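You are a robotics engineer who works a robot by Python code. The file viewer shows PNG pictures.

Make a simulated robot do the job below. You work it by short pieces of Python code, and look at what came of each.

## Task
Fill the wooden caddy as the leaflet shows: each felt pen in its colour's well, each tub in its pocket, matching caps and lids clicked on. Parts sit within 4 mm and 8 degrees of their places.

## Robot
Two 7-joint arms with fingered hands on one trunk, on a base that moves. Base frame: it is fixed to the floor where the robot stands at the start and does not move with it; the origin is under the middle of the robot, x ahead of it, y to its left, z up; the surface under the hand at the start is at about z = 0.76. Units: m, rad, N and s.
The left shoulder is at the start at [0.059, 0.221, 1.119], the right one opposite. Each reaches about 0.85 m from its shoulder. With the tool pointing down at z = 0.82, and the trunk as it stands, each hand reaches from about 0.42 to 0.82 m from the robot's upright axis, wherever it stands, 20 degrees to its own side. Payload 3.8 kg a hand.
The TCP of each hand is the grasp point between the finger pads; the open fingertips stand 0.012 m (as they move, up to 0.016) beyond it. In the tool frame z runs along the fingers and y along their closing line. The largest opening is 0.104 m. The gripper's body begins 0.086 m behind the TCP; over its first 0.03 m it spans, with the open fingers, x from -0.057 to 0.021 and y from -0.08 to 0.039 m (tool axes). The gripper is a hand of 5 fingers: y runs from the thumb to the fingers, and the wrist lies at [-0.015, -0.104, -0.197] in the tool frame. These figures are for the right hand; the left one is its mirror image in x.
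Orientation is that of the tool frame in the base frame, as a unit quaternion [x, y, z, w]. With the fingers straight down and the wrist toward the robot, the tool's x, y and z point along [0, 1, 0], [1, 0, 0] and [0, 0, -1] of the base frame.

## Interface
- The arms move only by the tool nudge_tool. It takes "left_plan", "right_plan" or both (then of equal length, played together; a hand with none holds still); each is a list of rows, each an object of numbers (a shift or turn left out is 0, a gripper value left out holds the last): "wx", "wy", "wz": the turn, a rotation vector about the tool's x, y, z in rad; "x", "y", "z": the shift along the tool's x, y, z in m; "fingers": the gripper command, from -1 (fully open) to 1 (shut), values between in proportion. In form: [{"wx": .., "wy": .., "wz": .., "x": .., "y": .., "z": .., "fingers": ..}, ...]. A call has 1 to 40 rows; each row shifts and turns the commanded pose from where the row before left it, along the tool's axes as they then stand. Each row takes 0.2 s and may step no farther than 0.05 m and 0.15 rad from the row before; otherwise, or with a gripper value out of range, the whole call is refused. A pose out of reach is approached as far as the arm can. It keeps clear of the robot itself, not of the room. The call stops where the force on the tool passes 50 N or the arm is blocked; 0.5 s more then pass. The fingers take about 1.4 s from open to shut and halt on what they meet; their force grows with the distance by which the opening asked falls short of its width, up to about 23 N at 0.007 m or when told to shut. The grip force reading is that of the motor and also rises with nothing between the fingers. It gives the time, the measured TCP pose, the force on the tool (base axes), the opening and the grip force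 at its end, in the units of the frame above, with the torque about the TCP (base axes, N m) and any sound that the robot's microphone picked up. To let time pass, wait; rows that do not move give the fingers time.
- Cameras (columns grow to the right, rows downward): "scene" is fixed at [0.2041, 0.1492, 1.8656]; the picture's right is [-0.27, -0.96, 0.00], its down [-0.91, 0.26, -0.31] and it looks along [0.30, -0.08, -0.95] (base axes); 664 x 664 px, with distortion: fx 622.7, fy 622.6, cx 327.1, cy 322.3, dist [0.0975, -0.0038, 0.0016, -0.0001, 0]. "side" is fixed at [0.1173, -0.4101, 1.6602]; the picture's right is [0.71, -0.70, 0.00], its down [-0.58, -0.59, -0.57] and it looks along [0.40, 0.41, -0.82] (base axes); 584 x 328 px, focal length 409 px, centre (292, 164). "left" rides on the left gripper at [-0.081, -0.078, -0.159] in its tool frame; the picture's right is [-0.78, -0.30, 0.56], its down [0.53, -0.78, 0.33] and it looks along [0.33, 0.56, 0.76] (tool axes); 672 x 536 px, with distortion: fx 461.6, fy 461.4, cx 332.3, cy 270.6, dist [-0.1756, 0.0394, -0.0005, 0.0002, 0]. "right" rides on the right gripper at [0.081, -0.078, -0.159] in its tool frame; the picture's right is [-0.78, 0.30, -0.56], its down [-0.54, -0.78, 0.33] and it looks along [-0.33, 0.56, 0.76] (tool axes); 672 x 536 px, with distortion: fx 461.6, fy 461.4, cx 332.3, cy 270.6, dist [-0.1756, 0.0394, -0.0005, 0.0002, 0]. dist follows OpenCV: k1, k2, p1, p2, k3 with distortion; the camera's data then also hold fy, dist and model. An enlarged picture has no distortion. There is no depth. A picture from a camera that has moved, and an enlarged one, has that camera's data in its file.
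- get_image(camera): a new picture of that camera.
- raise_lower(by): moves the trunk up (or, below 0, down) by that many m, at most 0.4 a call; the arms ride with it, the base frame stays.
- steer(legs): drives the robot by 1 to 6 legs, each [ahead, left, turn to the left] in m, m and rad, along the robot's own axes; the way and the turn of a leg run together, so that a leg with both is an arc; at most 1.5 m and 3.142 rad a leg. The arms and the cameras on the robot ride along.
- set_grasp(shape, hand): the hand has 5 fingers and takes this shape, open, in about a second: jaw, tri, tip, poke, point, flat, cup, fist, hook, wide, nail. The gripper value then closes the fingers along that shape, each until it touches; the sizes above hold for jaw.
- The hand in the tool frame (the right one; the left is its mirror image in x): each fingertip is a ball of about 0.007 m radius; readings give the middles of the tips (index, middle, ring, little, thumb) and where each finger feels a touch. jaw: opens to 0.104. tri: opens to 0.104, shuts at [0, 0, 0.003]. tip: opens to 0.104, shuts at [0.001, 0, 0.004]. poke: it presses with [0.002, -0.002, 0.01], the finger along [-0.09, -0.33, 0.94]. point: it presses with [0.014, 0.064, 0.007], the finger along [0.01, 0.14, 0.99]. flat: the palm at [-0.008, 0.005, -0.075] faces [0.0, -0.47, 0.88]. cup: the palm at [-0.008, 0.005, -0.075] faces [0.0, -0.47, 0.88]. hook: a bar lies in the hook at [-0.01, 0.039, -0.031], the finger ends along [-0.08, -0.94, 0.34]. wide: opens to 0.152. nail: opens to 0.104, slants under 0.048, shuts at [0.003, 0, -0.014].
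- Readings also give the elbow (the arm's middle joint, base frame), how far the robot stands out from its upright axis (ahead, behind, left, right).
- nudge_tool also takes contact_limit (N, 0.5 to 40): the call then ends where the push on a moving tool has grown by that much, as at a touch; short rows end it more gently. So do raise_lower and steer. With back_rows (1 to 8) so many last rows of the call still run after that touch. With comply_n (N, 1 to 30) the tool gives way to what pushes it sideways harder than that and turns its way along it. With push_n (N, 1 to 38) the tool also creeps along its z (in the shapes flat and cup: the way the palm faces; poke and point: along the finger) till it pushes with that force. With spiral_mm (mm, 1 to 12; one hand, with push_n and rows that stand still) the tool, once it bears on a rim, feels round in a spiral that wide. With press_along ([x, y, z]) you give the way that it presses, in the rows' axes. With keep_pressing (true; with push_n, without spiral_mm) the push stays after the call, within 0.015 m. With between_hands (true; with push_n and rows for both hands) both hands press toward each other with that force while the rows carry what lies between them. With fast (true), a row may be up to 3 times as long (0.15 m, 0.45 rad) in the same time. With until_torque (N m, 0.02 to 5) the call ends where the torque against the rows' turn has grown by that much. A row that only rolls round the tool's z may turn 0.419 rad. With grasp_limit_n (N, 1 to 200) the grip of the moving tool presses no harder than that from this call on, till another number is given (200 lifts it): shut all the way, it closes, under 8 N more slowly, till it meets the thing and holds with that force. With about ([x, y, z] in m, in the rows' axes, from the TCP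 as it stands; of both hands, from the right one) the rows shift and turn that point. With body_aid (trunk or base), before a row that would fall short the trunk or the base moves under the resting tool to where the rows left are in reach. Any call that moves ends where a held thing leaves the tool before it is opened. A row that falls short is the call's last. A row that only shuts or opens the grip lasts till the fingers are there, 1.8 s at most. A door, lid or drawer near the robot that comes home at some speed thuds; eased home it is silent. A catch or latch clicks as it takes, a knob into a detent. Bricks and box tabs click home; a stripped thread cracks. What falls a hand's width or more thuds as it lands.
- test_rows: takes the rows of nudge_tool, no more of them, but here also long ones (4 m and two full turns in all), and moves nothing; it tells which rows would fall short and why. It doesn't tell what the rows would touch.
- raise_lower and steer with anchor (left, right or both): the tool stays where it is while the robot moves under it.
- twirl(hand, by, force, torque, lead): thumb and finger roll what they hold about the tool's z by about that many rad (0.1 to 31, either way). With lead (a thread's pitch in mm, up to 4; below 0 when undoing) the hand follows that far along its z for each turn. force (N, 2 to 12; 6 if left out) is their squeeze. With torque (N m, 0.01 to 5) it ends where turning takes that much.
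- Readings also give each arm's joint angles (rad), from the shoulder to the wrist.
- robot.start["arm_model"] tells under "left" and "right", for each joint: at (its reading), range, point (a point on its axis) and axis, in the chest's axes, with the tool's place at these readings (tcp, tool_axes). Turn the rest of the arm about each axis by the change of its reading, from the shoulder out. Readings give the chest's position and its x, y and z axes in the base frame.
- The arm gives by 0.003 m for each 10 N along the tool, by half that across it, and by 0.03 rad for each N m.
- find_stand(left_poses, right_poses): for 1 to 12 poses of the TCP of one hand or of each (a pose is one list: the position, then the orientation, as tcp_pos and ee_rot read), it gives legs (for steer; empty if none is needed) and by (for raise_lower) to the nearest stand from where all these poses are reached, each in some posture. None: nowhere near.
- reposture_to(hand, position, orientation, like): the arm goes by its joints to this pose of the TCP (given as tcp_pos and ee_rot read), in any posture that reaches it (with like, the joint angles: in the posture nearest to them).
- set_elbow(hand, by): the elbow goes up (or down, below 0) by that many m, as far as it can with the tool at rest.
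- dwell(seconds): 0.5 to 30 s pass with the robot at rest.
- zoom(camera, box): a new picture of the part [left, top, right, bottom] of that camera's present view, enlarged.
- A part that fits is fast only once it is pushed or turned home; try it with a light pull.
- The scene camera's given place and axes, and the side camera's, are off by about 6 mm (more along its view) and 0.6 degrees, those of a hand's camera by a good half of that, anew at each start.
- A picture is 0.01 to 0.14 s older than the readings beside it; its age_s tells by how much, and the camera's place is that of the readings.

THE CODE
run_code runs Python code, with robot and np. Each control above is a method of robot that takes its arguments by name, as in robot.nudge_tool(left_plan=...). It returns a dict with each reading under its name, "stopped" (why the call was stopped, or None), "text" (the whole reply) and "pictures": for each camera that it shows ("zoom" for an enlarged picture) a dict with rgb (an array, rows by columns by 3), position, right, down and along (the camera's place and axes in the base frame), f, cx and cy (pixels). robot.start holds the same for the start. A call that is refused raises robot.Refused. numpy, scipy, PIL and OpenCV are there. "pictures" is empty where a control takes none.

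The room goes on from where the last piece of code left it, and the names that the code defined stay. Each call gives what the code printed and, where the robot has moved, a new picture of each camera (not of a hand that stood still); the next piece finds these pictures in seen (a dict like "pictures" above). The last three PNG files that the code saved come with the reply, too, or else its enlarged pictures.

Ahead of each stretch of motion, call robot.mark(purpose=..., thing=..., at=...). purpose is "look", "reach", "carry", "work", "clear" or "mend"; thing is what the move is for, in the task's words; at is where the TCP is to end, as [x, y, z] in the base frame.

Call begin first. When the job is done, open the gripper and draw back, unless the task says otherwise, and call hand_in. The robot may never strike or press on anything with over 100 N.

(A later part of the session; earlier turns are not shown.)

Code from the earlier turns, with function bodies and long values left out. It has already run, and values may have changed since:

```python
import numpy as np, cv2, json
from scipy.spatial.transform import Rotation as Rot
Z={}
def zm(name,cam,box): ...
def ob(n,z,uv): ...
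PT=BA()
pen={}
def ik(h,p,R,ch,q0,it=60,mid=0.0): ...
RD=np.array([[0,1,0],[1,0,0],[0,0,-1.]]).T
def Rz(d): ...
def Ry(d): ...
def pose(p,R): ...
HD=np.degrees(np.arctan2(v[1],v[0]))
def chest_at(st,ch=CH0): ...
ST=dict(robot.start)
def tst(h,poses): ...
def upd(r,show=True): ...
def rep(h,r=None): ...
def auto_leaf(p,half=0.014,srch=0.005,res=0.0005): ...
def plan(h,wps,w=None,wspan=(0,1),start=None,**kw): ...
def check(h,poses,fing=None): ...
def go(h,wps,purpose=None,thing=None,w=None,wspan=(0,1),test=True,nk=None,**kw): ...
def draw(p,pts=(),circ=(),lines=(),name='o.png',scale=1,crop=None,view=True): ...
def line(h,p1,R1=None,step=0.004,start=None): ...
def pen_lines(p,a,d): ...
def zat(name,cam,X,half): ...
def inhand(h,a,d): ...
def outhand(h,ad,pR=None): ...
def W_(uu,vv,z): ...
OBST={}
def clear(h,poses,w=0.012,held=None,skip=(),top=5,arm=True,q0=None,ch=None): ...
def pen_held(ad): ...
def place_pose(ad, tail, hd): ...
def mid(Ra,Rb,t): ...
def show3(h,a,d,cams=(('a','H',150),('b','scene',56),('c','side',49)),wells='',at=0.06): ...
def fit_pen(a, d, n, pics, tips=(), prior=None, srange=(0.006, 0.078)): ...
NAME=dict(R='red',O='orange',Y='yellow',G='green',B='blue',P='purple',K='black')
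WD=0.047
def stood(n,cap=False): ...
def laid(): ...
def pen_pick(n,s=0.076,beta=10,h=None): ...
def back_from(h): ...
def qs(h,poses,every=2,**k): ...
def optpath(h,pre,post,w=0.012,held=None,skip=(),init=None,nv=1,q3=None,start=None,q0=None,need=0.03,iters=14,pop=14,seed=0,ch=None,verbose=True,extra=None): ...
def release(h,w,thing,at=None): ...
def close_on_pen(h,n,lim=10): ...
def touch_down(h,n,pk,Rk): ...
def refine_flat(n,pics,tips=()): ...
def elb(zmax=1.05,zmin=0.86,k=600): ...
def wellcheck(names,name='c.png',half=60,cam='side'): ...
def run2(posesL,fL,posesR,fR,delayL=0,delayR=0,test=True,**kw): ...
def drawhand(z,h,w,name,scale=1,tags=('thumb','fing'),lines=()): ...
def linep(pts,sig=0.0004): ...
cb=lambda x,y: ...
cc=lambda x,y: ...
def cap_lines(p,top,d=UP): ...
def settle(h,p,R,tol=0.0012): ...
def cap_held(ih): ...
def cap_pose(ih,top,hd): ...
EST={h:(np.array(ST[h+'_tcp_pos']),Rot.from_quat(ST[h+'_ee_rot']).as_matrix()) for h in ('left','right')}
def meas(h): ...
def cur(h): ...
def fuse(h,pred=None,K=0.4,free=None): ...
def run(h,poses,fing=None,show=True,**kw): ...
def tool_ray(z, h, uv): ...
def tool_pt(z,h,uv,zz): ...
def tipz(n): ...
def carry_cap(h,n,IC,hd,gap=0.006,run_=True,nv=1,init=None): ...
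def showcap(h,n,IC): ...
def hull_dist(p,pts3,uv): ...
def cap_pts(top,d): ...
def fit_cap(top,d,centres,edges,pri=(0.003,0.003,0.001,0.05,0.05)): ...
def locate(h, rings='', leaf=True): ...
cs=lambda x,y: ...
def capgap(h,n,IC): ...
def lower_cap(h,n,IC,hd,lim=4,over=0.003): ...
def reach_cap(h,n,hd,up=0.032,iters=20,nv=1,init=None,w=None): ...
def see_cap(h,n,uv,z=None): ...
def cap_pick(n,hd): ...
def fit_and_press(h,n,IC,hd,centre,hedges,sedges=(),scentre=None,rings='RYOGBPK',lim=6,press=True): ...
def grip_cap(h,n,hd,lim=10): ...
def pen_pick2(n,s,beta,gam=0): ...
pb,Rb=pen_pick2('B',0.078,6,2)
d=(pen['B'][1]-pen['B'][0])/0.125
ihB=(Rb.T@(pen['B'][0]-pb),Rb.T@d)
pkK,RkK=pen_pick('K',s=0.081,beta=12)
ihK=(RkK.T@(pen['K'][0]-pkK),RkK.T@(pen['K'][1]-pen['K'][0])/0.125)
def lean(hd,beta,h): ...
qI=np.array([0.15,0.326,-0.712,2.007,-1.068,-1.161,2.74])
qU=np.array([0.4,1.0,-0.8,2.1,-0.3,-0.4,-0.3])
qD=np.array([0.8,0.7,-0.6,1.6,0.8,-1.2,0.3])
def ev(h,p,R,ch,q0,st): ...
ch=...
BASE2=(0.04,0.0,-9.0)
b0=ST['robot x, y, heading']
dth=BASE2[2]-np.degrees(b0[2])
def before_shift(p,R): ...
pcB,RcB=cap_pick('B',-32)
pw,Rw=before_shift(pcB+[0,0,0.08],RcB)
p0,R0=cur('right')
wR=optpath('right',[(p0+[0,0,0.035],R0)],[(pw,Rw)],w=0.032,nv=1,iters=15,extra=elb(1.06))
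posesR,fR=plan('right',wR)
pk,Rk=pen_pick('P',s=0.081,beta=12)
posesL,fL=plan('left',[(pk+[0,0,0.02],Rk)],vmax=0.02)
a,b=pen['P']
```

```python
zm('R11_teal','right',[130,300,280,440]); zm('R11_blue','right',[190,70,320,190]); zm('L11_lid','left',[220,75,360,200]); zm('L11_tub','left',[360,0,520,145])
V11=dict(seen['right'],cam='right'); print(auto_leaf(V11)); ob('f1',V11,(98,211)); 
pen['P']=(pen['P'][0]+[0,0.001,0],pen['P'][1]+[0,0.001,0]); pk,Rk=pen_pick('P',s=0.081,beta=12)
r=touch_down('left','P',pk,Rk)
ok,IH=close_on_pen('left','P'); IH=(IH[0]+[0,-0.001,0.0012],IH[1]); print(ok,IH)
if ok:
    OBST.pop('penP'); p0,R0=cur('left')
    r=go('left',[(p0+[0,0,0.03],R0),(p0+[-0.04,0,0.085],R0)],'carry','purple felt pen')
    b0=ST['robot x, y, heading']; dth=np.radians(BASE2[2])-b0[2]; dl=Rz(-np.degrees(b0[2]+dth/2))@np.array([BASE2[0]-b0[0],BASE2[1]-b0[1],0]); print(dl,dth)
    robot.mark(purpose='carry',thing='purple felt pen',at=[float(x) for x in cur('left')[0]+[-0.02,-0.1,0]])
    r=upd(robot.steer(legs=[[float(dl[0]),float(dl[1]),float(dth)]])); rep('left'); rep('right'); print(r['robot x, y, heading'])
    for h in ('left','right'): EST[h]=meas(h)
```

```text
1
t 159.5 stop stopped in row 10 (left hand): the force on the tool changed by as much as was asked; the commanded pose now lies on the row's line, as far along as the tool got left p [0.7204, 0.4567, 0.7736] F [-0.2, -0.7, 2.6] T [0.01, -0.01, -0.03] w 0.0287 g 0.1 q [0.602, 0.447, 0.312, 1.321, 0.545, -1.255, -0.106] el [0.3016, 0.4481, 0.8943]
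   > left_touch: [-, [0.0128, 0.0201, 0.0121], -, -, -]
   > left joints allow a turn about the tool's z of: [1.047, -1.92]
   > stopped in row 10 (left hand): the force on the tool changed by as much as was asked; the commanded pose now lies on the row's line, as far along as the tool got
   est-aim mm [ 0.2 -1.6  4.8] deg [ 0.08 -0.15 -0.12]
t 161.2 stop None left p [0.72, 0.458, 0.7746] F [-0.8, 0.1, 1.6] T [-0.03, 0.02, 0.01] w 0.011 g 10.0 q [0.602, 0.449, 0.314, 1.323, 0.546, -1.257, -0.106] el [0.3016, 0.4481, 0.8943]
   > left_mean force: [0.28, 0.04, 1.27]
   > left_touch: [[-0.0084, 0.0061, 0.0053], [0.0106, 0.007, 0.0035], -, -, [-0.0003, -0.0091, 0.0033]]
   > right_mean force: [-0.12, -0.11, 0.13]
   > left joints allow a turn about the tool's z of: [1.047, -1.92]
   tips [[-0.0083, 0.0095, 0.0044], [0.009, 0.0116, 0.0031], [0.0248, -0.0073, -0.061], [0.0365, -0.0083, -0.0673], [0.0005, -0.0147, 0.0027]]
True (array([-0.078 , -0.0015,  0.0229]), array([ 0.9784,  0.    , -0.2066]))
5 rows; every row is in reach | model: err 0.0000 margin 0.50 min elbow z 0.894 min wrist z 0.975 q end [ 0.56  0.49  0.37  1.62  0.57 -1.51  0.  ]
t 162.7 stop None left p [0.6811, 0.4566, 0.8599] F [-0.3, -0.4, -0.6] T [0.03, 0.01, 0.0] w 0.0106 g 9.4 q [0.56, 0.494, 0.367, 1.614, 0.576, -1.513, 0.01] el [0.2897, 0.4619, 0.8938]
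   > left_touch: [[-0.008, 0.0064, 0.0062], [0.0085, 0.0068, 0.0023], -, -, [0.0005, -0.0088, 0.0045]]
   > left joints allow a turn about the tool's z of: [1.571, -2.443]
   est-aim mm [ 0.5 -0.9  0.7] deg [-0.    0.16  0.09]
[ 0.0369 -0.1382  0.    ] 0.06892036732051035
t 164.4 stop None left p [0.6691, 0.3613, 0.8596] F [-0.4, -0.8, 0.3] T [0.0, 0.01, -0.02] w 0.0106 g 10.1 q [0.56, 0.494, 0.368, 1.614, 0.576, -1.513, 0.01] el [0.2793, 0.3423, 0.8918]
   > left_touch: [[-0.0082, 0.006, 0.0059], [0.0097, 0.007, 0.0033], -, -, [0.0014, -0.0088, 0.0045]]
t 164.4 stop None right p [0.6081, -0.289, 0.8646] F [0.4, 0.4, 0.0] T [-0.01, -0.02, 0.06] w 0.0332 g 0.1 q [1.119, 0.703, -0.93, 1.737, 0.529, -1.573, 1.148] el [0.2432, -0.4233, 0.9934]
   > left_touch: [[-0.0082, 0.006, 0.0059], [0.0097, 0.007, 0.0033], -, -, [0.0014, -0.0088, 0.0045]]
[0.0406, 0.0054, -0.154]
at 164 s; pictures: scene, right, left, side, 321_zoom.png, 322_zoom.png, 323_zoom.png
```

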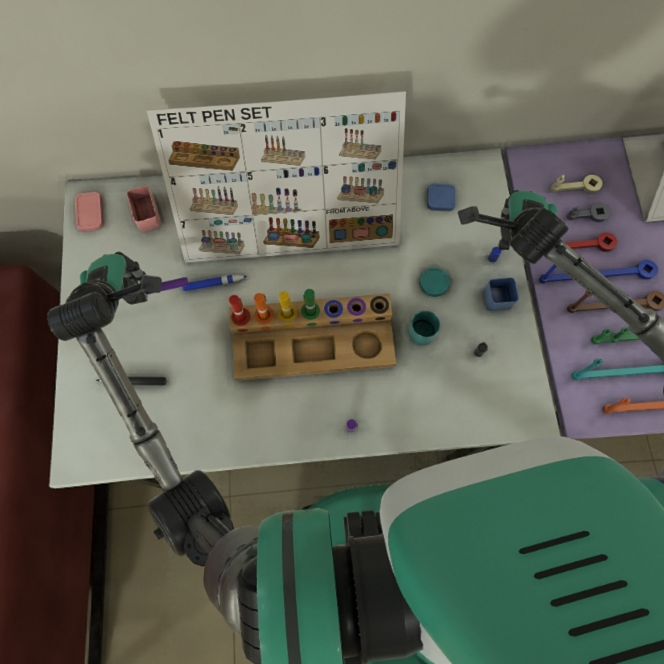

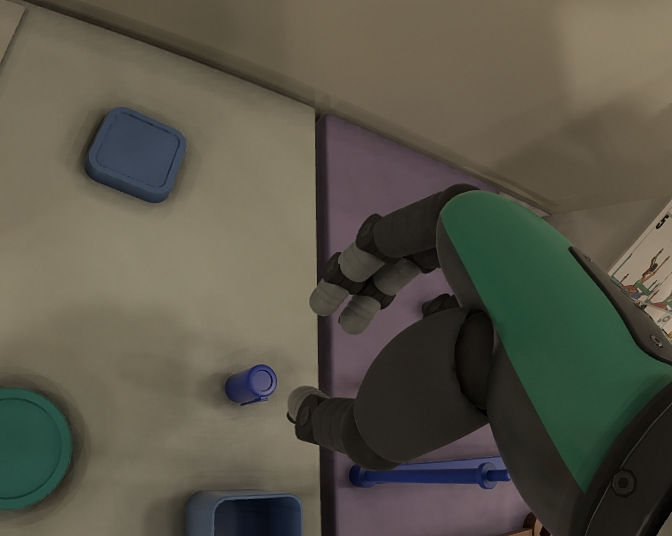

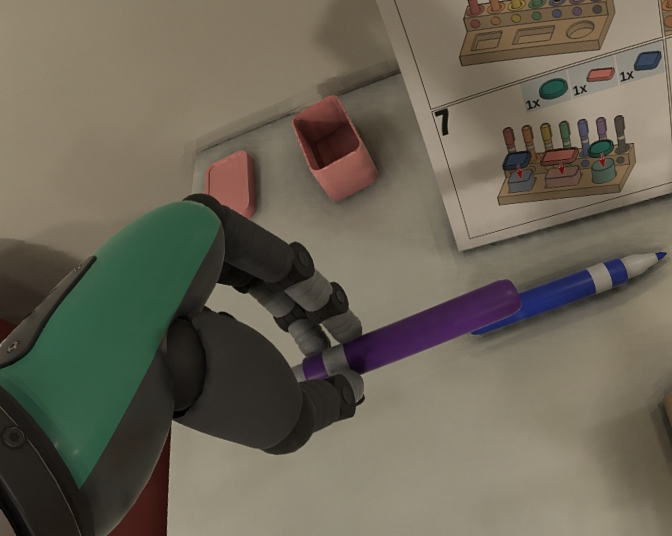

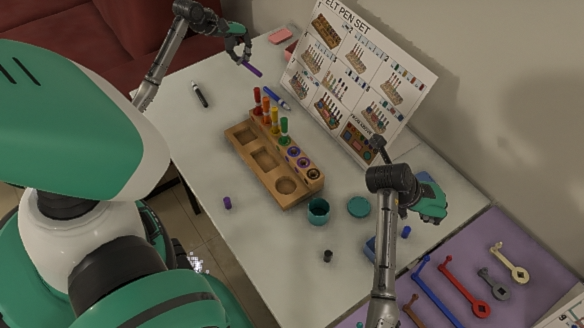

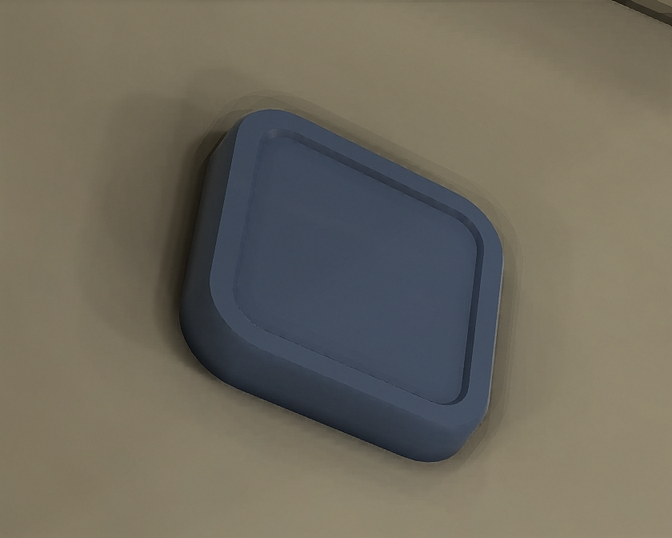

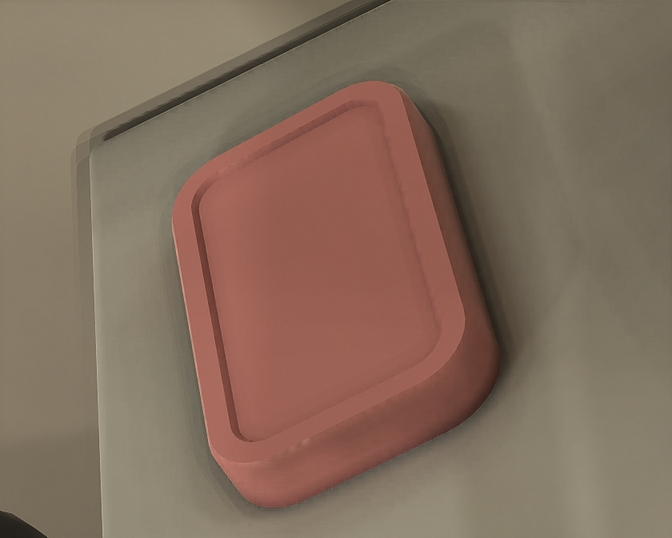

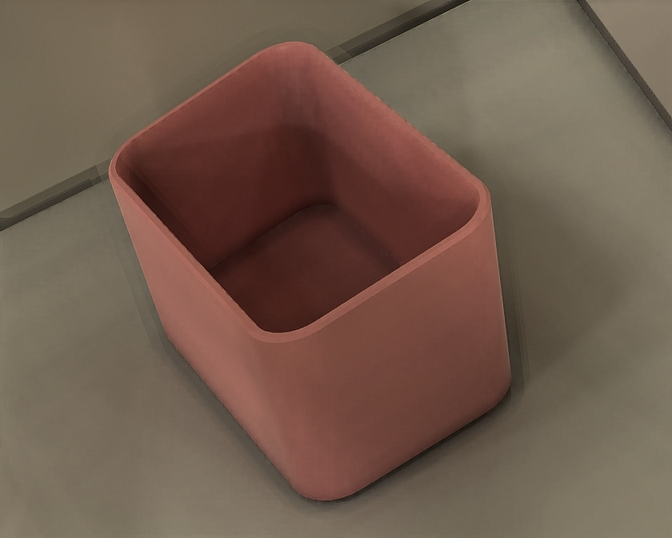

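```python
zm('R12_blue','right',[70,90,200,215]); zm('L12_tub','left',[270,85,400,210])
def carry_pen(h,n,IH,hd,init=None,hover=0.012,lift=0.03,run_=True,nv=2,iters=25,pre=None,extra=None,seed=0):
    p0,R0=cur(h); pp,Rp=place_pose(IH,PT['w'+n]+[0,0,hover],hd); OBST.pop('pen'+n,None)
    pi,_=place_pose(IH,PT['w'+n]-[0,0,WD],hd)
    if callable(init): init=init(p0,R0,pp,Rp)
    wps=optpath(h,pre if pre is not None else [(p0+[0,0,lift],R0)],[(pp+[0,0,0.012],Rp),(pp,Rp),(pi,Rp)],held=pen_held(IH),nv=nv,iters=iters,init=init,extra=extra,seed=seed)
    poses,_=plan(h,wps); ok=check(h,poses); clear(h,poses[3:],top=6); qs(h,poses,3)
    wps=wps[:-1]; poses,_=plan(h,wps); c=clear(h,poses[3:],held=pen_held(IH),top=4)
    if run_ and ok and c>0.005:
        go(h,wps,'carry',NAME[n]+' felt pen',test=False); show3(h,*outhand(h,IH),wells=n)
    return wps
wps=carry_pen('left','P',IH,HD-6,pre=[],init=lambda p0,R0,pp,Rp:[(np.array([0.56,0.29,0.92]),mid(R0,Rp,0.4)),(np.array([0.49,0.10,0.94]),mid(R0,Rp,0.85))],iters=30,run_=False)
```

```text
cost 39.0 via [[0.589, 0.303, 0.914], [0.526, 0.112, 0.94]]
25 rows; every row is in reach | model: err 0.0000 margin 0.16 min elbow z 0.825 min wrist z 0.907 q end [-0.11  0.09 -0.11  2.19  1.01 -0.79 -2.34]
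   clear mm: ['table-cam 16 @21', 'block-fing 17 @21', 'block-thumb 25 @21', 'penG-thumb 28 @14', 'penR-fing 30 @8', 'table-camarm 30 @21']
     0 [ 0.54  0.49  0.38  1.65  0.6  -1.5  -0.02] el [0.27 0.34 0.89] e 0.0000
     3 [ 0.36  0.46  0.51  1.85  0.79 -1.42 -0.28] el [0.23 0.34 0.87] e 0.0000
     6 [ 0.21  0.39  0.61  2.03  1.02 -1.34 -0.6 ] el [0.19 0.33 0.86] e 0.0000
     9 [ 0.08  0.28  0.66  2.16  1.24 -1.26 -0.96] el [0.15 0.31 0.84] e 0.0000
     12 [ 0.    0.17  0.6   2.26  1.43 -1.24 -1.32] el [0.12 0.28 0.83] e 0.0000
     15 [-0.02  0.11  0.42  2.31  1.49 -1.24 -1.67] el [0.11 0.26 0.83] e 0.0000
     18 [-0.01  0.08  0.17  2.35  1.25 -1.13 -1.93] el [0.11 0.24 0.83] e 0.0000
     21 [-0.01  0.06 -0.09  2.34  0.86 -0.97 -2.1 ] el [0.11 0.23 0.83] e 0.0000
     24 [-0.11  0.09 -0.11  2.19  1.01 -0.79 -2.34] el [0.09 0.24 0.83] e 0.0000
   clear mm: ['block-HELD 12 @20', 'penG-thumb 28 @15', 'penR-fing 29 @8', 'penR-HELD 30 @8']
at 164 s; pictures: scene, side, 330_zoom.png, 331_zoom.png
```

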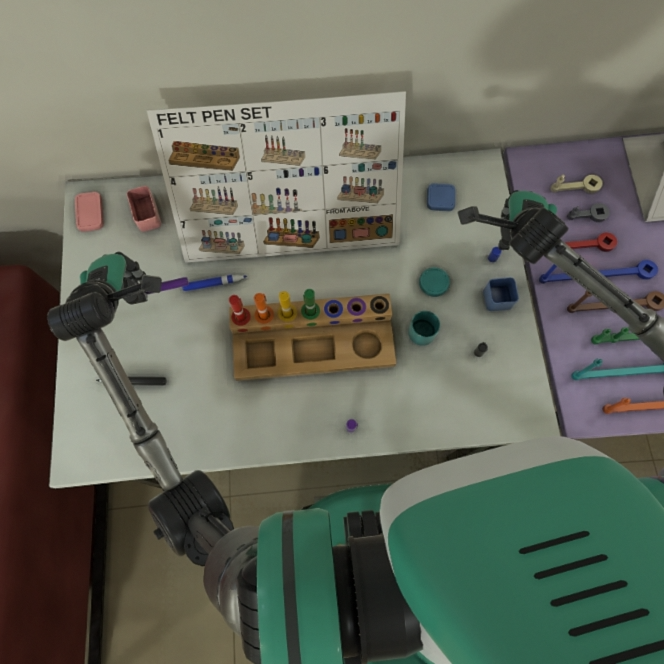

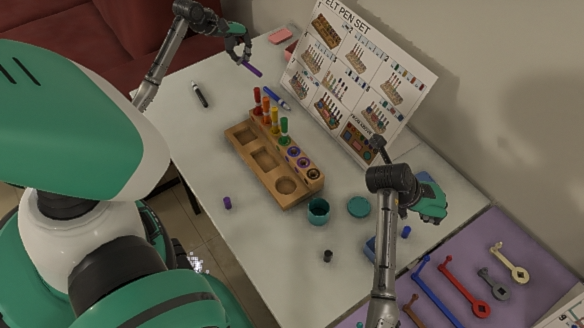

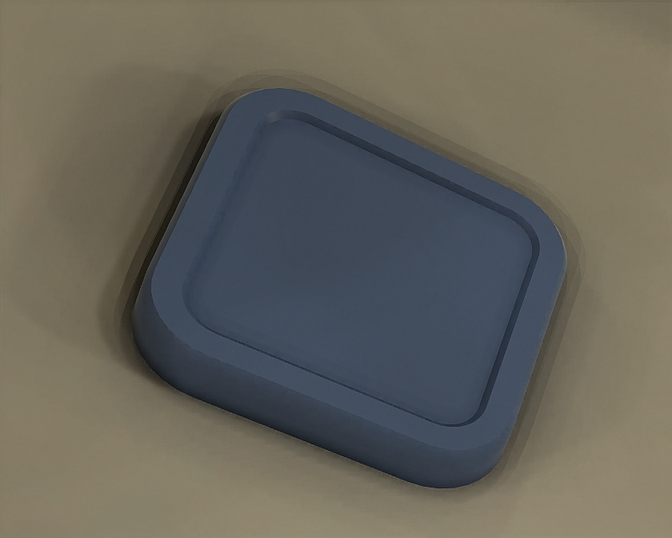

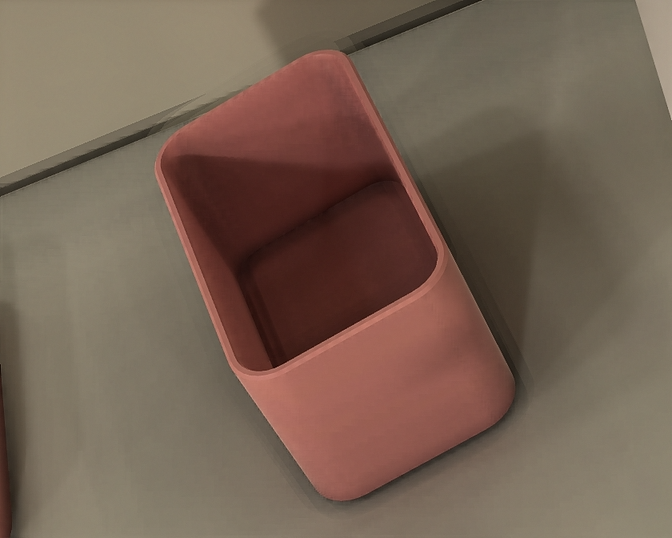

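```python
r=go('left',wps,'carry','purple felt pen',test=False); show3('left',*outhand('left',IH),wells='P')
```

```text
t 169.8 stop None left p [0.5505, -0.0002, 0.9091] F [-0.6, 0.8, 0.7] T [0.03, 0.01, 0.01] w 0.0114 g 10.1 q [-0.009, 0.248, -0.159, 2.307, 0.887, -0.792, -2.007] el [0.1203, 0.2834, 0.8302]
   > left_touch: [[-0.0077, 0.0048, 0.0045], [0.0084, 0.0063, 0.0031], -, -, [0.0006, -0.0094, 0.004]]
   > left joints allow a turn about the tool's z of: [2.443, -0.873]
   est-aim mm [ 1.   0.4 -1.1] deg [-0.12 -0.09  0.11]
at 170 s; pictures: scene, left, side, a.png, b.png, c.png
```

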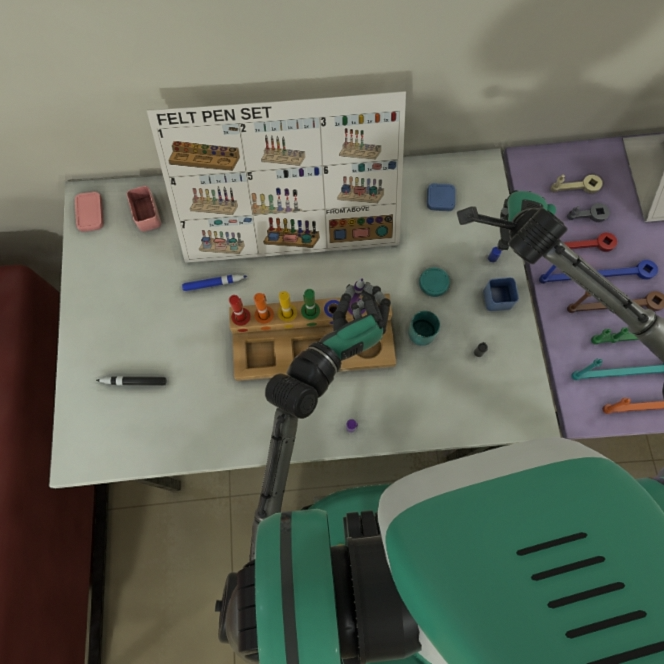

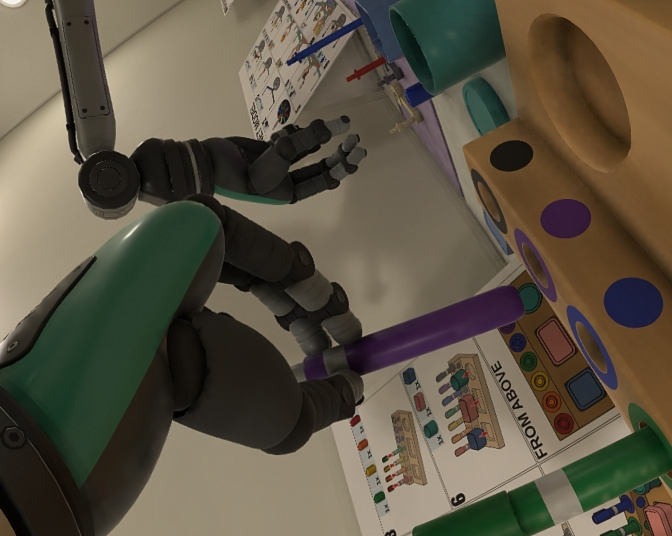

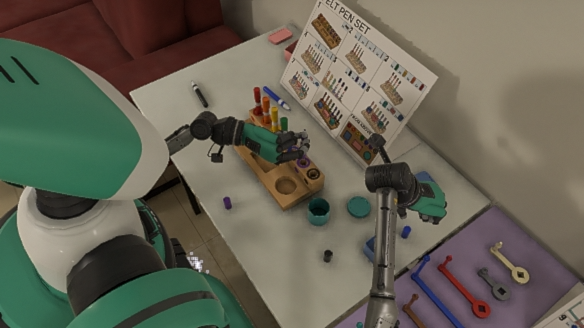

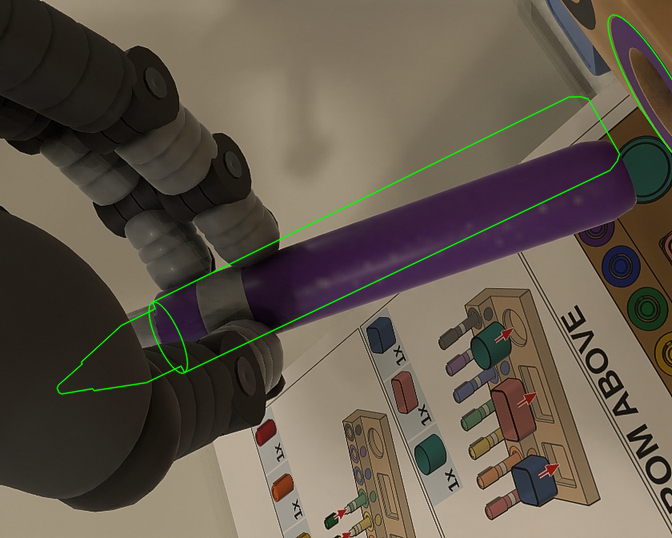

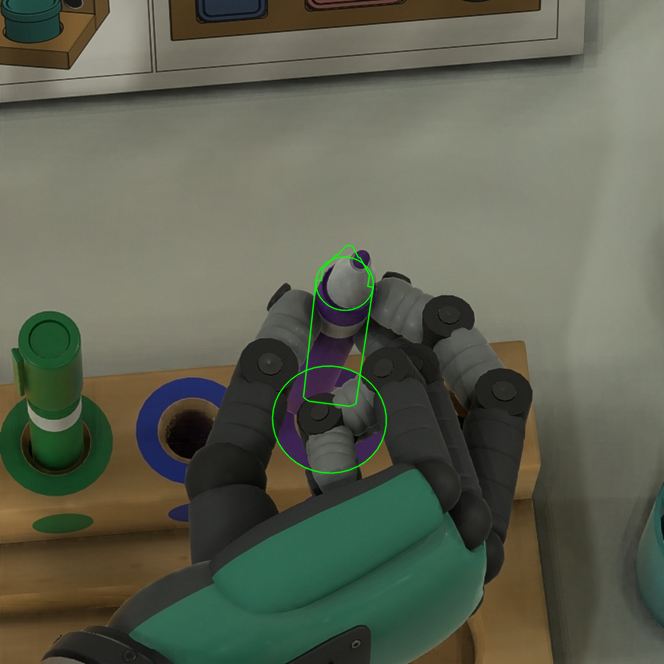

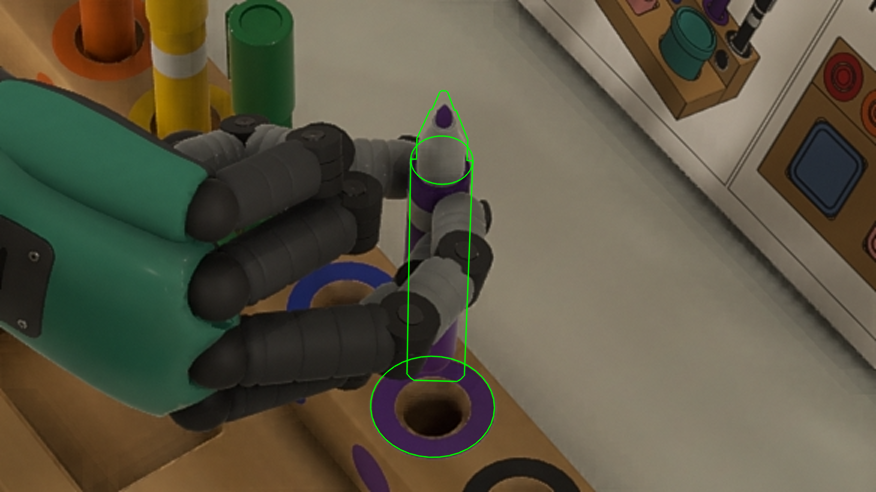

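```python
locate('left',rings='')
a,d=outhand('left',IH); tp=[(Z['h_b'],(361,254)),(Z['h_c'],(444/1.5,106/1.5))]
a,d=fit_pen(a,d,'P',[],tp,prior=linep([(Z['h_a'],(597,182)),(Z['h_a'],(300,286)),(Z['h_c'],(432/1.5,355/1.5))],0.0003))
a,d=fit_pen(a,d,'P',[Z['h_a']],tp,prior=linep([(Z['h_c'],(431/1.5,355/1.5)),(Z['h_b'],(326,360))],0.0006))
print('tail-well mm',(a-PT['wP'])*1000,'axis',d,'in hand',inhand('left',a,d)); IH=inhand('left',a,d)
for nm in 'abc': draw(Z['h_'+nm],lines=pen_lines(Z['h_'+nm],a,d),name=nm+'.png',scale=1.5 if nm=='c' else 1)
ps=[place_pose(IH,PT['wP']+[0,0,z],HD-6) for z in np.linspace(0.004,-0.05,8)]; check('left',ps); clear('left',ps,w=0.024)
```

```text
left [ 2.4 -1.4 -6.5] [ 0.1  -0.16  0.24] +- [0.5 0.4 0.5]
right [ 1.9 -0.9 -2.8] [-0.37 -0.46  0.22] +- [0.5 0.5 0.6]
n 378 median mm 0.09 bad [('tG', 'side', 1.8), ('lB', 'right', 1.7), ('tP', 'scene', 1.3), ('tY', 'left', 1.4), ('lT', 'right', 1.8), ('L32', 'right', 1.9)] tool []
view corr max mm 0.9
table z 0.7604 well top 0.8173 HD -9.48
   located with 8 leaf pts [] rings; TCP-reading mm [-0.1  0.1  0.2]
   pen fit: lines [] max res 0.3 shift mm [ 1.4  1.4 -1.5  1.9 10.8]
   pen fit: lines [17] max res 5.1 shift mm [-0.3 -0.1  0.  -0.3 -0.3]
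tail-well mm [6.9847 7.4871 9.9091] axis [-0.0688 -0.0784  0.9945] in hand (array([-0.0782, -0.0098,  0.0268]), array([ 0.9641,  0.0962, -0.2475]))
8 rows; every row is in reach | model: err 0.0000 margin 0.22 min elbow z 0.832 min wrist z 0.904 q end [-0.08  0.25 -0.18  2.18  1.05 -0.63 -2.15]
   clear mm: ['table-cam 15 @7', 'block-fing 17 @7', 'block-thumb 22 @7', 'table-camarm 29 @7', 'capP-cam 35 @7']
at 170 s; pictures: scene, side, a.png, b.png, c.png
```

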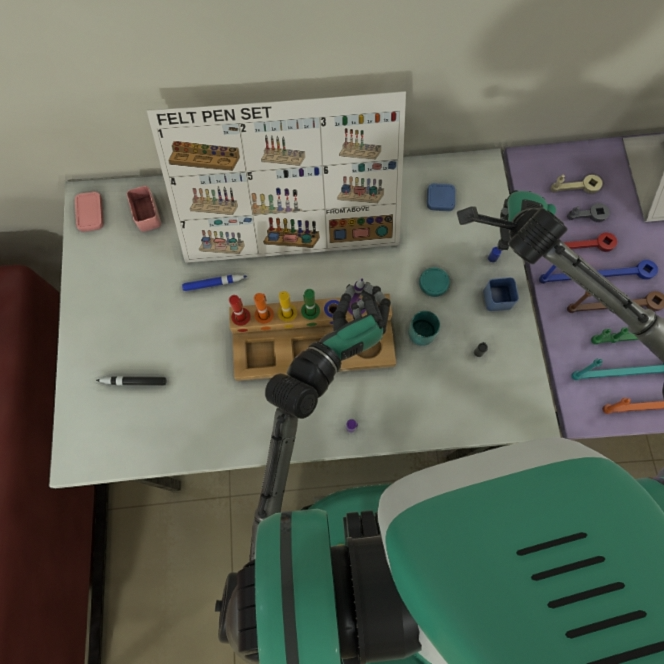

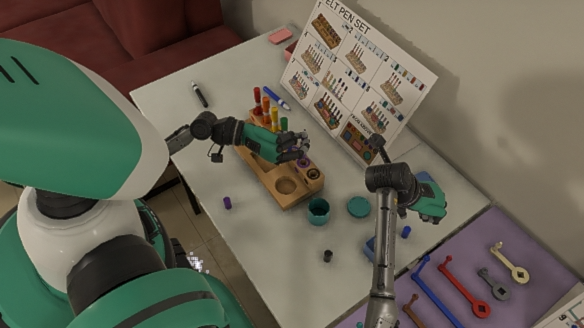

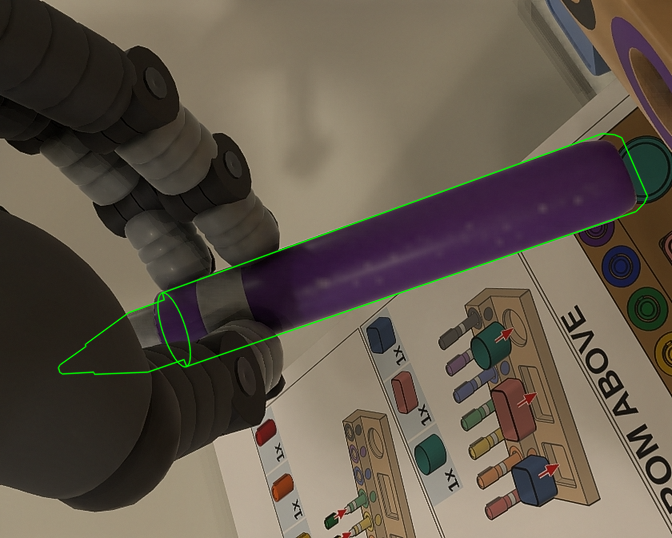

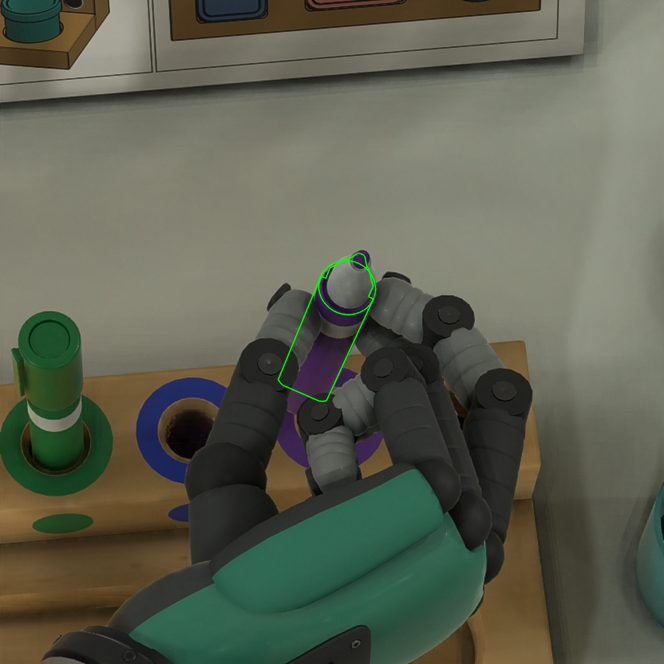

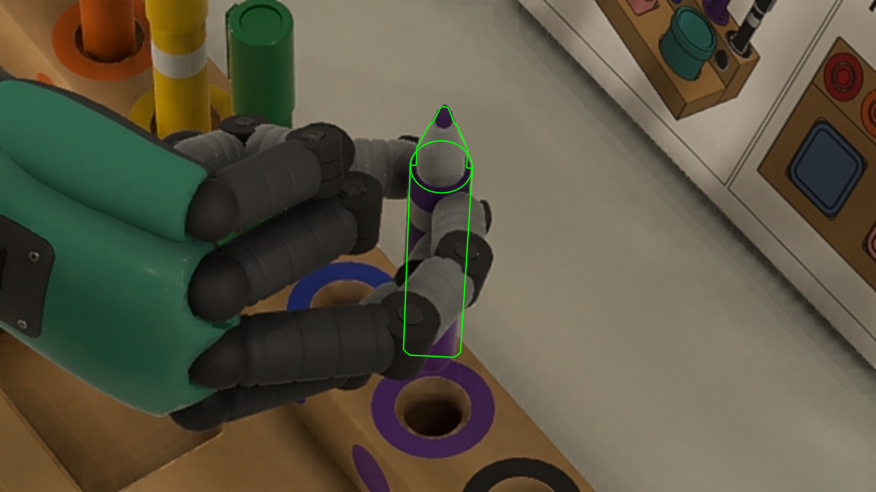

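```python
def insert(h,IH,n,hd,depth=0.052,lim=4):
    w=PT['w'+n]; p1,R1=place_pose(IH,w+[0,0,0.005],hd); p2,_=place_pose(IH,w-[0,0,depth],hd)
    p0,R0=cur(h); k=max(2,int(np.ceil(max(np.linalg.norm(p1-p0)/0.005,Rot.from_matrix(R0.T@R1).magnitude()/0.04))))
    a0,_=outhand(h,IH); poses=[]
    for t in np.linspace(0,1,k+1)[1:]:
        R=mid(R0,R1,t); a=a0+(w+[0,0,0.005]-a0)*np.array([t,t,t*t]); poses.append((a-R@IH[0],R))
    poses+=line(h,p2,R1,0.005,start=(p1,R1))
    robot.mark(purpose='carry',thing=NAME[n]+' felt pen',at=[float(x) for x in p2])
    r=run(h,poses,contact_limit=lim); a,d=outhand(h,IH); print('   tail rel. well mm',((a-w)*1000).round(1)); return r
IH=(IH[0]+[0.0008,0,-0.0007],IH[1])
r=insert('left',IH,'P',HD-6)
show3('left',*outhand('left',IH),cams=(('b','scene',56),('c','side',49)),wells='P')
```

```text
t 173.5 stop stopped in row 15 (left hand): the force on the tool changed by as much as was asked; the commanded pose now lies on the row's line, as far along as the tool got left p [0.5491, -0.0021, 0.8518] F [0.9, -0.3, 0.1] T [0.05, -0.01, 0.0] w 0.0114 g 10.0 q [-0.066, 0.326, -0.208, 2.183, 1.04, -0.586, -2.084] el [0.1106, 0.3081, 0.8394]
   > left_touch: [[-0.0079, 0.0052, 0.0044], [0.0095, 0.0071, 0.0035], -, -, [0.0008, -0.0094, 0.0039]]
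   > left joints allow a turn about the tool's z of: [2.967, -0.873]
   > stopped in row 15 (left hand): the force on the tool changed by as much as was asked; the commanded pose now lies on the row's line, as far along as the tool got
   est-aim mm [-0.2 -0.3  4.4] deg [ 0.16 -0.02 -0.14]
   tail rel. well mm [ -0.2  -0.1 -47.6]
at 174 s; pictures: scene, left, side, b.png, c.png
```

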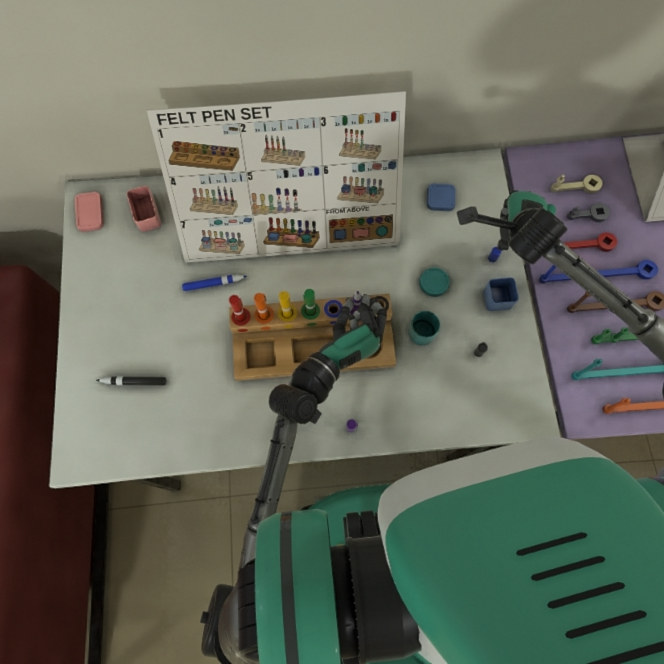

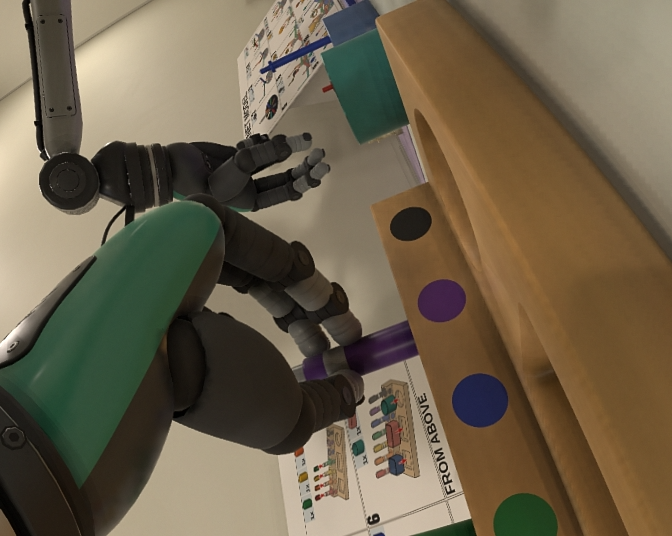

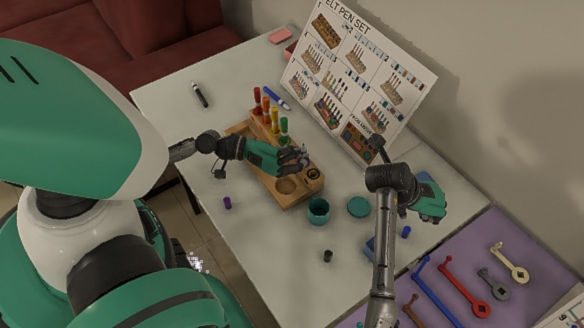

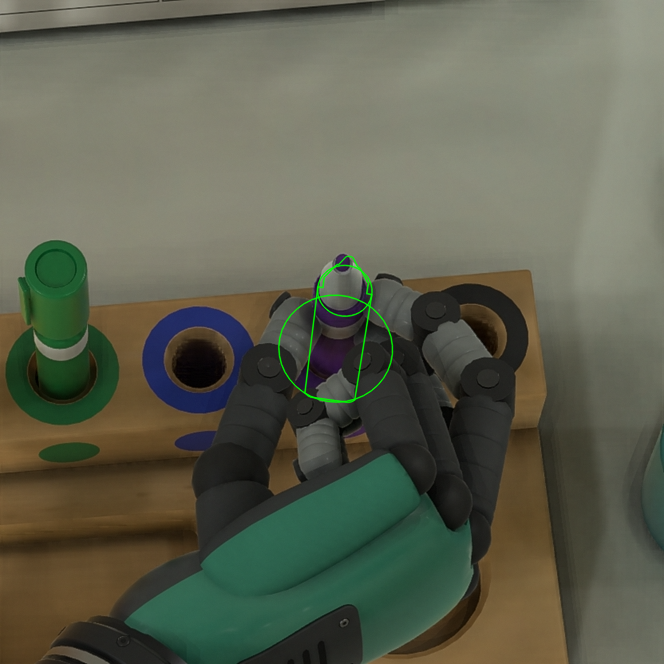

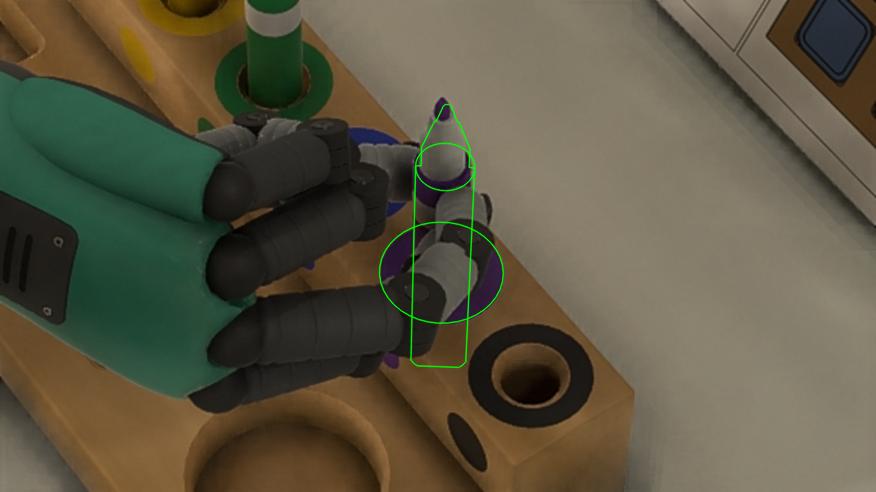

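```python
stood('P'); zm('S_k','scene',[70,325,190,445]); print(pen['K']); print(refine_flat('K',[Z['S_k']],[(Z['S_pens2'],(124,143))])); laid()
p0,R0,hh=back_from('left'); pk,Rk=pen_pick('K',s=0.080,beta=12)
init=[(np.array([0.49,0.10,0.90]),mid(R0,Rk,0.3)),(np.array([0.52,0.33,0.87]),mid(R0,Rk,0.85))]
wps=optpath('left',[(p0-hh*0.033+[0,0,0.015],R0)],[(pk+[0,0,0.045],Rk),(pk+[0,0,0.02],Rk)],w=0.03,init=init,iters=30,extra=elb(1.05))
poses,_=plan('left',wps); ok=check('left',poses); c=clear('left',poses,w=0.028,top=8); qs('left',poses,3)
if ok and c>0.003:
    release('left',0.028,'purple felt pen'); r=go('left',wps,'reach','black felt pen',test=False)
    a,b=pen['K']; show3('left',a,(b-a)/0.125,cams=(('a','H',150),)); wellcheck('GP')
```

```text
(array([0.521 , 0.3653, 0.7684]), array([0.5554, 0.4855, 0.7684]))
   pen fit: lines [16] max res 0.1 shift mm [ 0.1 -0.   0.  -0.2  0.1]
(array([0.5213, 0.3652, 0.7684]), array([0.5554, 0.4855, 0.7684]))
   cost 33.5 via [[0.507, 0.082, 0.847], [0.538, 0.365, 0.826]]
22 rows; every row is in reach | model: err 0.0000 margin 0.18 min elbow z 0.842 min wrist z 0.911 q end [-0.12  0.85  0.59  1.63  1.34 -1.26 -0.41]
   clear mm: ['penP-thumb 5 @0', 'penP-fing 10 @0', 'penK-fing 12 @21', 'penK-thumb 13 @21', 'table-fing 19 @21', 'table-thumb 21 @21', 'table-cam 22 @0', 'block-fing 24 @0']
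     0 [-0.1   0.33 -0.2   2.22  1.02 -0.59 -2.07] el [0.1  0.31 0.84] e 0.0000
     3 [-0.24  0.39 -0.04  2.33  1.21 -0.66 -1.94] el [0.07 0.34 0.86] e 0.0000
     6 [-0.29  0.41  0.16  2.31  1.36 -0.77 -1.67] el [0.06 0.35 0.87] e 0.0000
     9 [-0.31  0.47  0.37  2.27  1.37 -0.89 -1.31] el [0.06 0.37 0.88] e 0.0000
     12 [-0.28  0.57  0.53  2.16  1.36 -1.03 -0.96] el [0.08 0.39 0.89] e 0.0000
     15 [-0.21  0.72  0.62  1.95  1.37 -1.18 -0.7 ] el [0.11 0.42 0.92] e 0.0000
     18 [-0.15  0.84  0.63  1.74  1.37 -1.28 -0.46] el [0.14 0.45 0.94] e 0.0000
     21 [-0.12  0.85  0.59  1.63  1.34 -1.26 -0.41] el [0.14 0.45 0.94] e 0.0000
   opened 0.0285 None None
t 179.8 stop None left p [0.5412, 0.4418, 0.7931] F [-0.3, 0.9, -0.1] T [-0.05, 0.02, -0.05] w 0.0287 g 0.1 q [-0.131, 0.845, 0.599, 1.642, 1.335, -1.26, -0.405] el [0.1412, 0.4432, 0.9404]
   > left joints allow a turn about the tool's z of: [1.571, -3.316]
   est-aim mm [-1.8 -1.4 -1.3] deg [-0.3  -0.03  0.18]
at 180 s; pictures: scene, left, side, a.png, c.png
```

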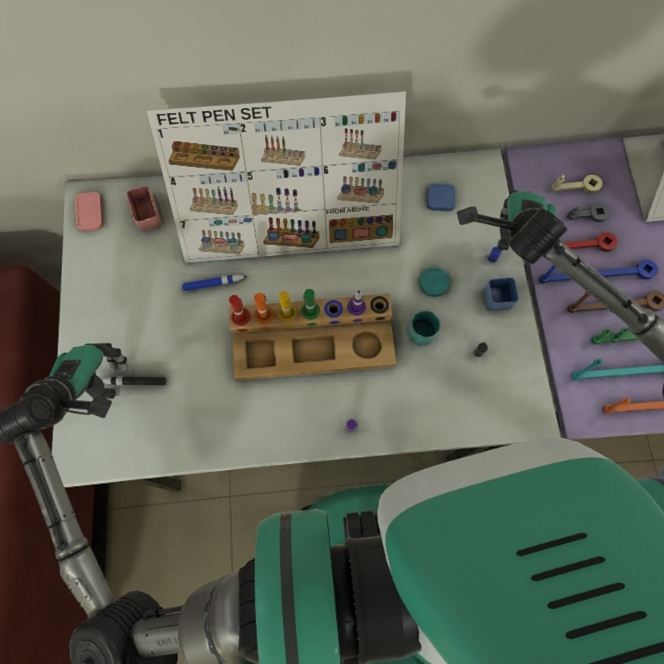

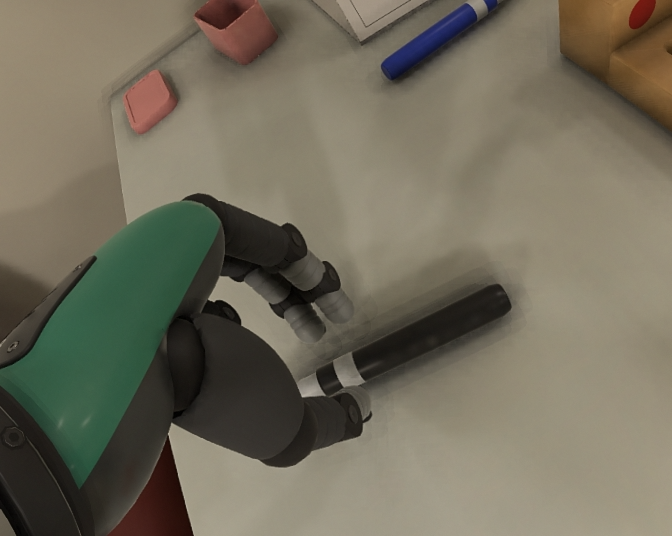

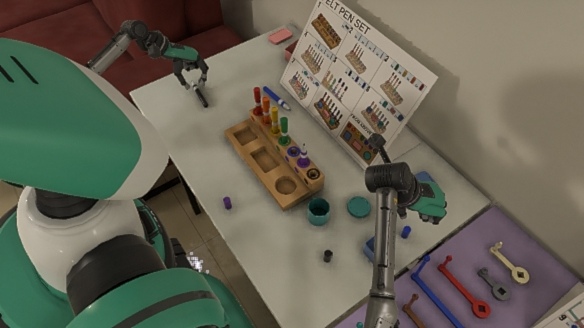

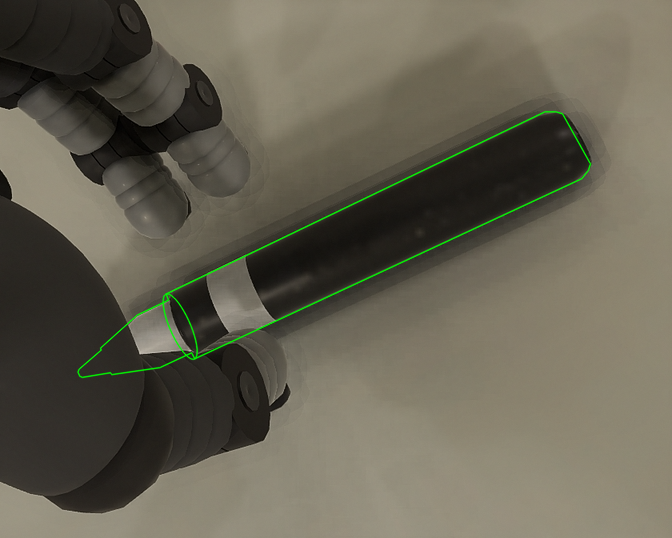

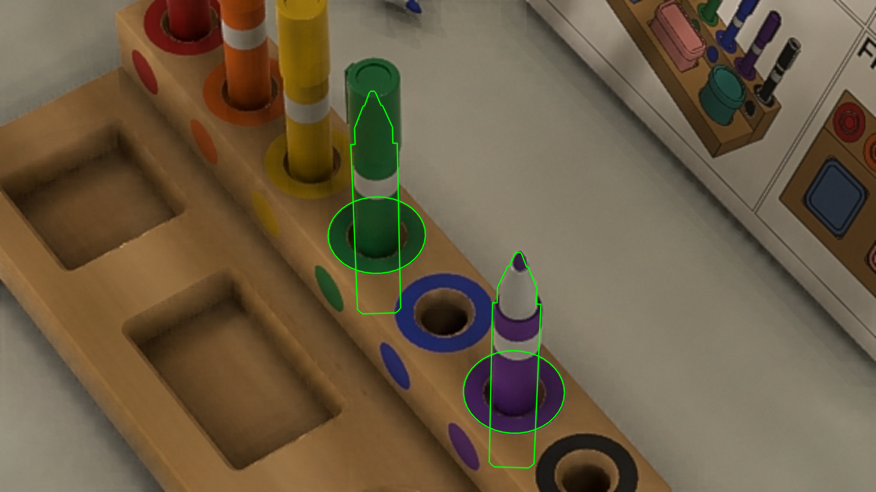

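```python
zm('S_cadall','scene',[225,265,405,400])
r=touch_down('left','K',pk,Rk)
ok,IH=close_on_pen('left','K'); IH=(IH[0]+[0,-0.001,0.0012],IH[1]); print(ok,IH)
if ok: wps=carry_pen('left','K',IH,HD+26,init=lambda p0,R0,pp,Rp:[(np.array([0.51,0.28,0.89]),mid(R0,Rp,0.4)),(np.array([0.48,0.03,0.94]),mid(R0,Rp,0.85))],iters=35,run_=False)
```

```text
t 182.5 stop stopped in row 10 (left hand): the force on the tool changed by as much as was asked; the commanded pose now lies on the row's line, as far along as the tool got left p [0.5431, 0.4465, 0.7745] F [-1.4, 0.4, 2.3] T [0.01, 0.0, 0.0] w 0.0286 g 0.0 q [-0.115, 0.834, 0.557, 1.6, 1.319, -1.225, -0.44] el [0.1448, 0.4421, 0.9341]
   > left_touch: [-, [0.013, 0.0183, 0.0111], -, -, -]
   > left joints allow a turn about the tool's z of: [1.571, -3.491]
   > stopped in row 10 (left hand): the force on the tool changed by as much as was asked; the commanded pose now lies on the row's line, as far along as the tool got
   est-aim mm [-0.2  1.5  5.8] deg [0.24 0.08 0.05]
t 183.8 stop None left p [0.5436, 0.4452, 0.7732] F [0.0, -0.4, 1.8] T [-0.02, -0.01, -0.01] w 0.0136 g 10.7 q [-0.119, 0.834, 0.559, 1.602, 1.319, -1.227, -0.44] el [0.1448, 0.4421, 0.9341]
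   > left_mean force: [0.44, 0.01, 1.97]
   > left_touch: [[-0.0083, 0.0087, 0.0061], [0.0097, 0.0091, 0.007], -, -, [-0.0003, -0.0068, 0.0046]]
   > right_mean force: [0.06, -0.05, -0.09]
   > left joints allow a turn about the tool's z of: [1.571, -3.491]
   tips [[-0.0078, 0.0144, 0.0039], [0.0089, 0.0128, 0.004], [0.0256, -0.0074, -0.0561], [0.0361, -0.0081, -0.063], [0.0, -0.013, 0.0023]]
True (array([-0.0797, -0.0015,  0.0241]), array([ 0.9789,  0.    , -0.2044]))
   cost 38.1 via [[0.518, 0.173, 0.914], [0.522, -0.024, 0.937]]
25 rows; every row is in reach | model: err 0.0001 margin 0.20 min elbow z 0.938 min wrist z 0.908 q end [ 1.1   0.61 -1.67  2.11 -0.56 -1.34  0.19]
   clear mm: ['penP-thumb 17 @19', 'table-cam 18 @21', 'block-fing 18 @21', 'block-thumb 27 @21', 'penG-fing 29 @8', 'table-camarm 32 @21']
     0 [-0.12  0.85  0.58  1.62  1.33 -1.25 -0.42] el [0.14 0.44 0.94] e 0.0000
     3 [-0.15  0.92  0.61  1.91  1.3  -1.36 -0.2 ] el [0.14 0.46 0.96] e 0.0000
     6 [-0.02  1.09  0.35  2.19  1.23 -1.36  0.08] el [0.18 0.47 0.99] e 0.0000
     9 [ 0.69  1.08 -0.41  2.3   1.05 -1.48  0.32] el [0.27 0.45 1.  ] e 0.0000
     12 [ 1.02  0.69 -0.84  2.29  0.63 -1.71  0.31] el [0.35 0.35 0.97] e 0.0000
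     15 [ 1.15  0.54 -1.12  2.26  0.33 -1.7   0.2 ] el [0.38 0.3  0.98] e 0.0000
     18 [ 1.18  0.58 -1.34  2.29  0.01 -1.57  0.11] el [0.38 0.31 0.99] e 0.0000
     21 [ 1.19  0.63 -1.56  2.26 -0.37 -1.41  0.06] el [0.37 0.33 0.99] e 0.0000
     24 [ 1.1   0.61 -1.67  2.11 -0.56 -1.34  0.19] el [0.36 0.32 0.96] e 0.0000
   clear mm: ['block-HELD 12 @20', 'penP-thumb 24 @20', 'penP-HELD 26 @19', 'penG-fing 26 @8']
at 184 s; pictures: scene, left, side, 355_zoom.png
```

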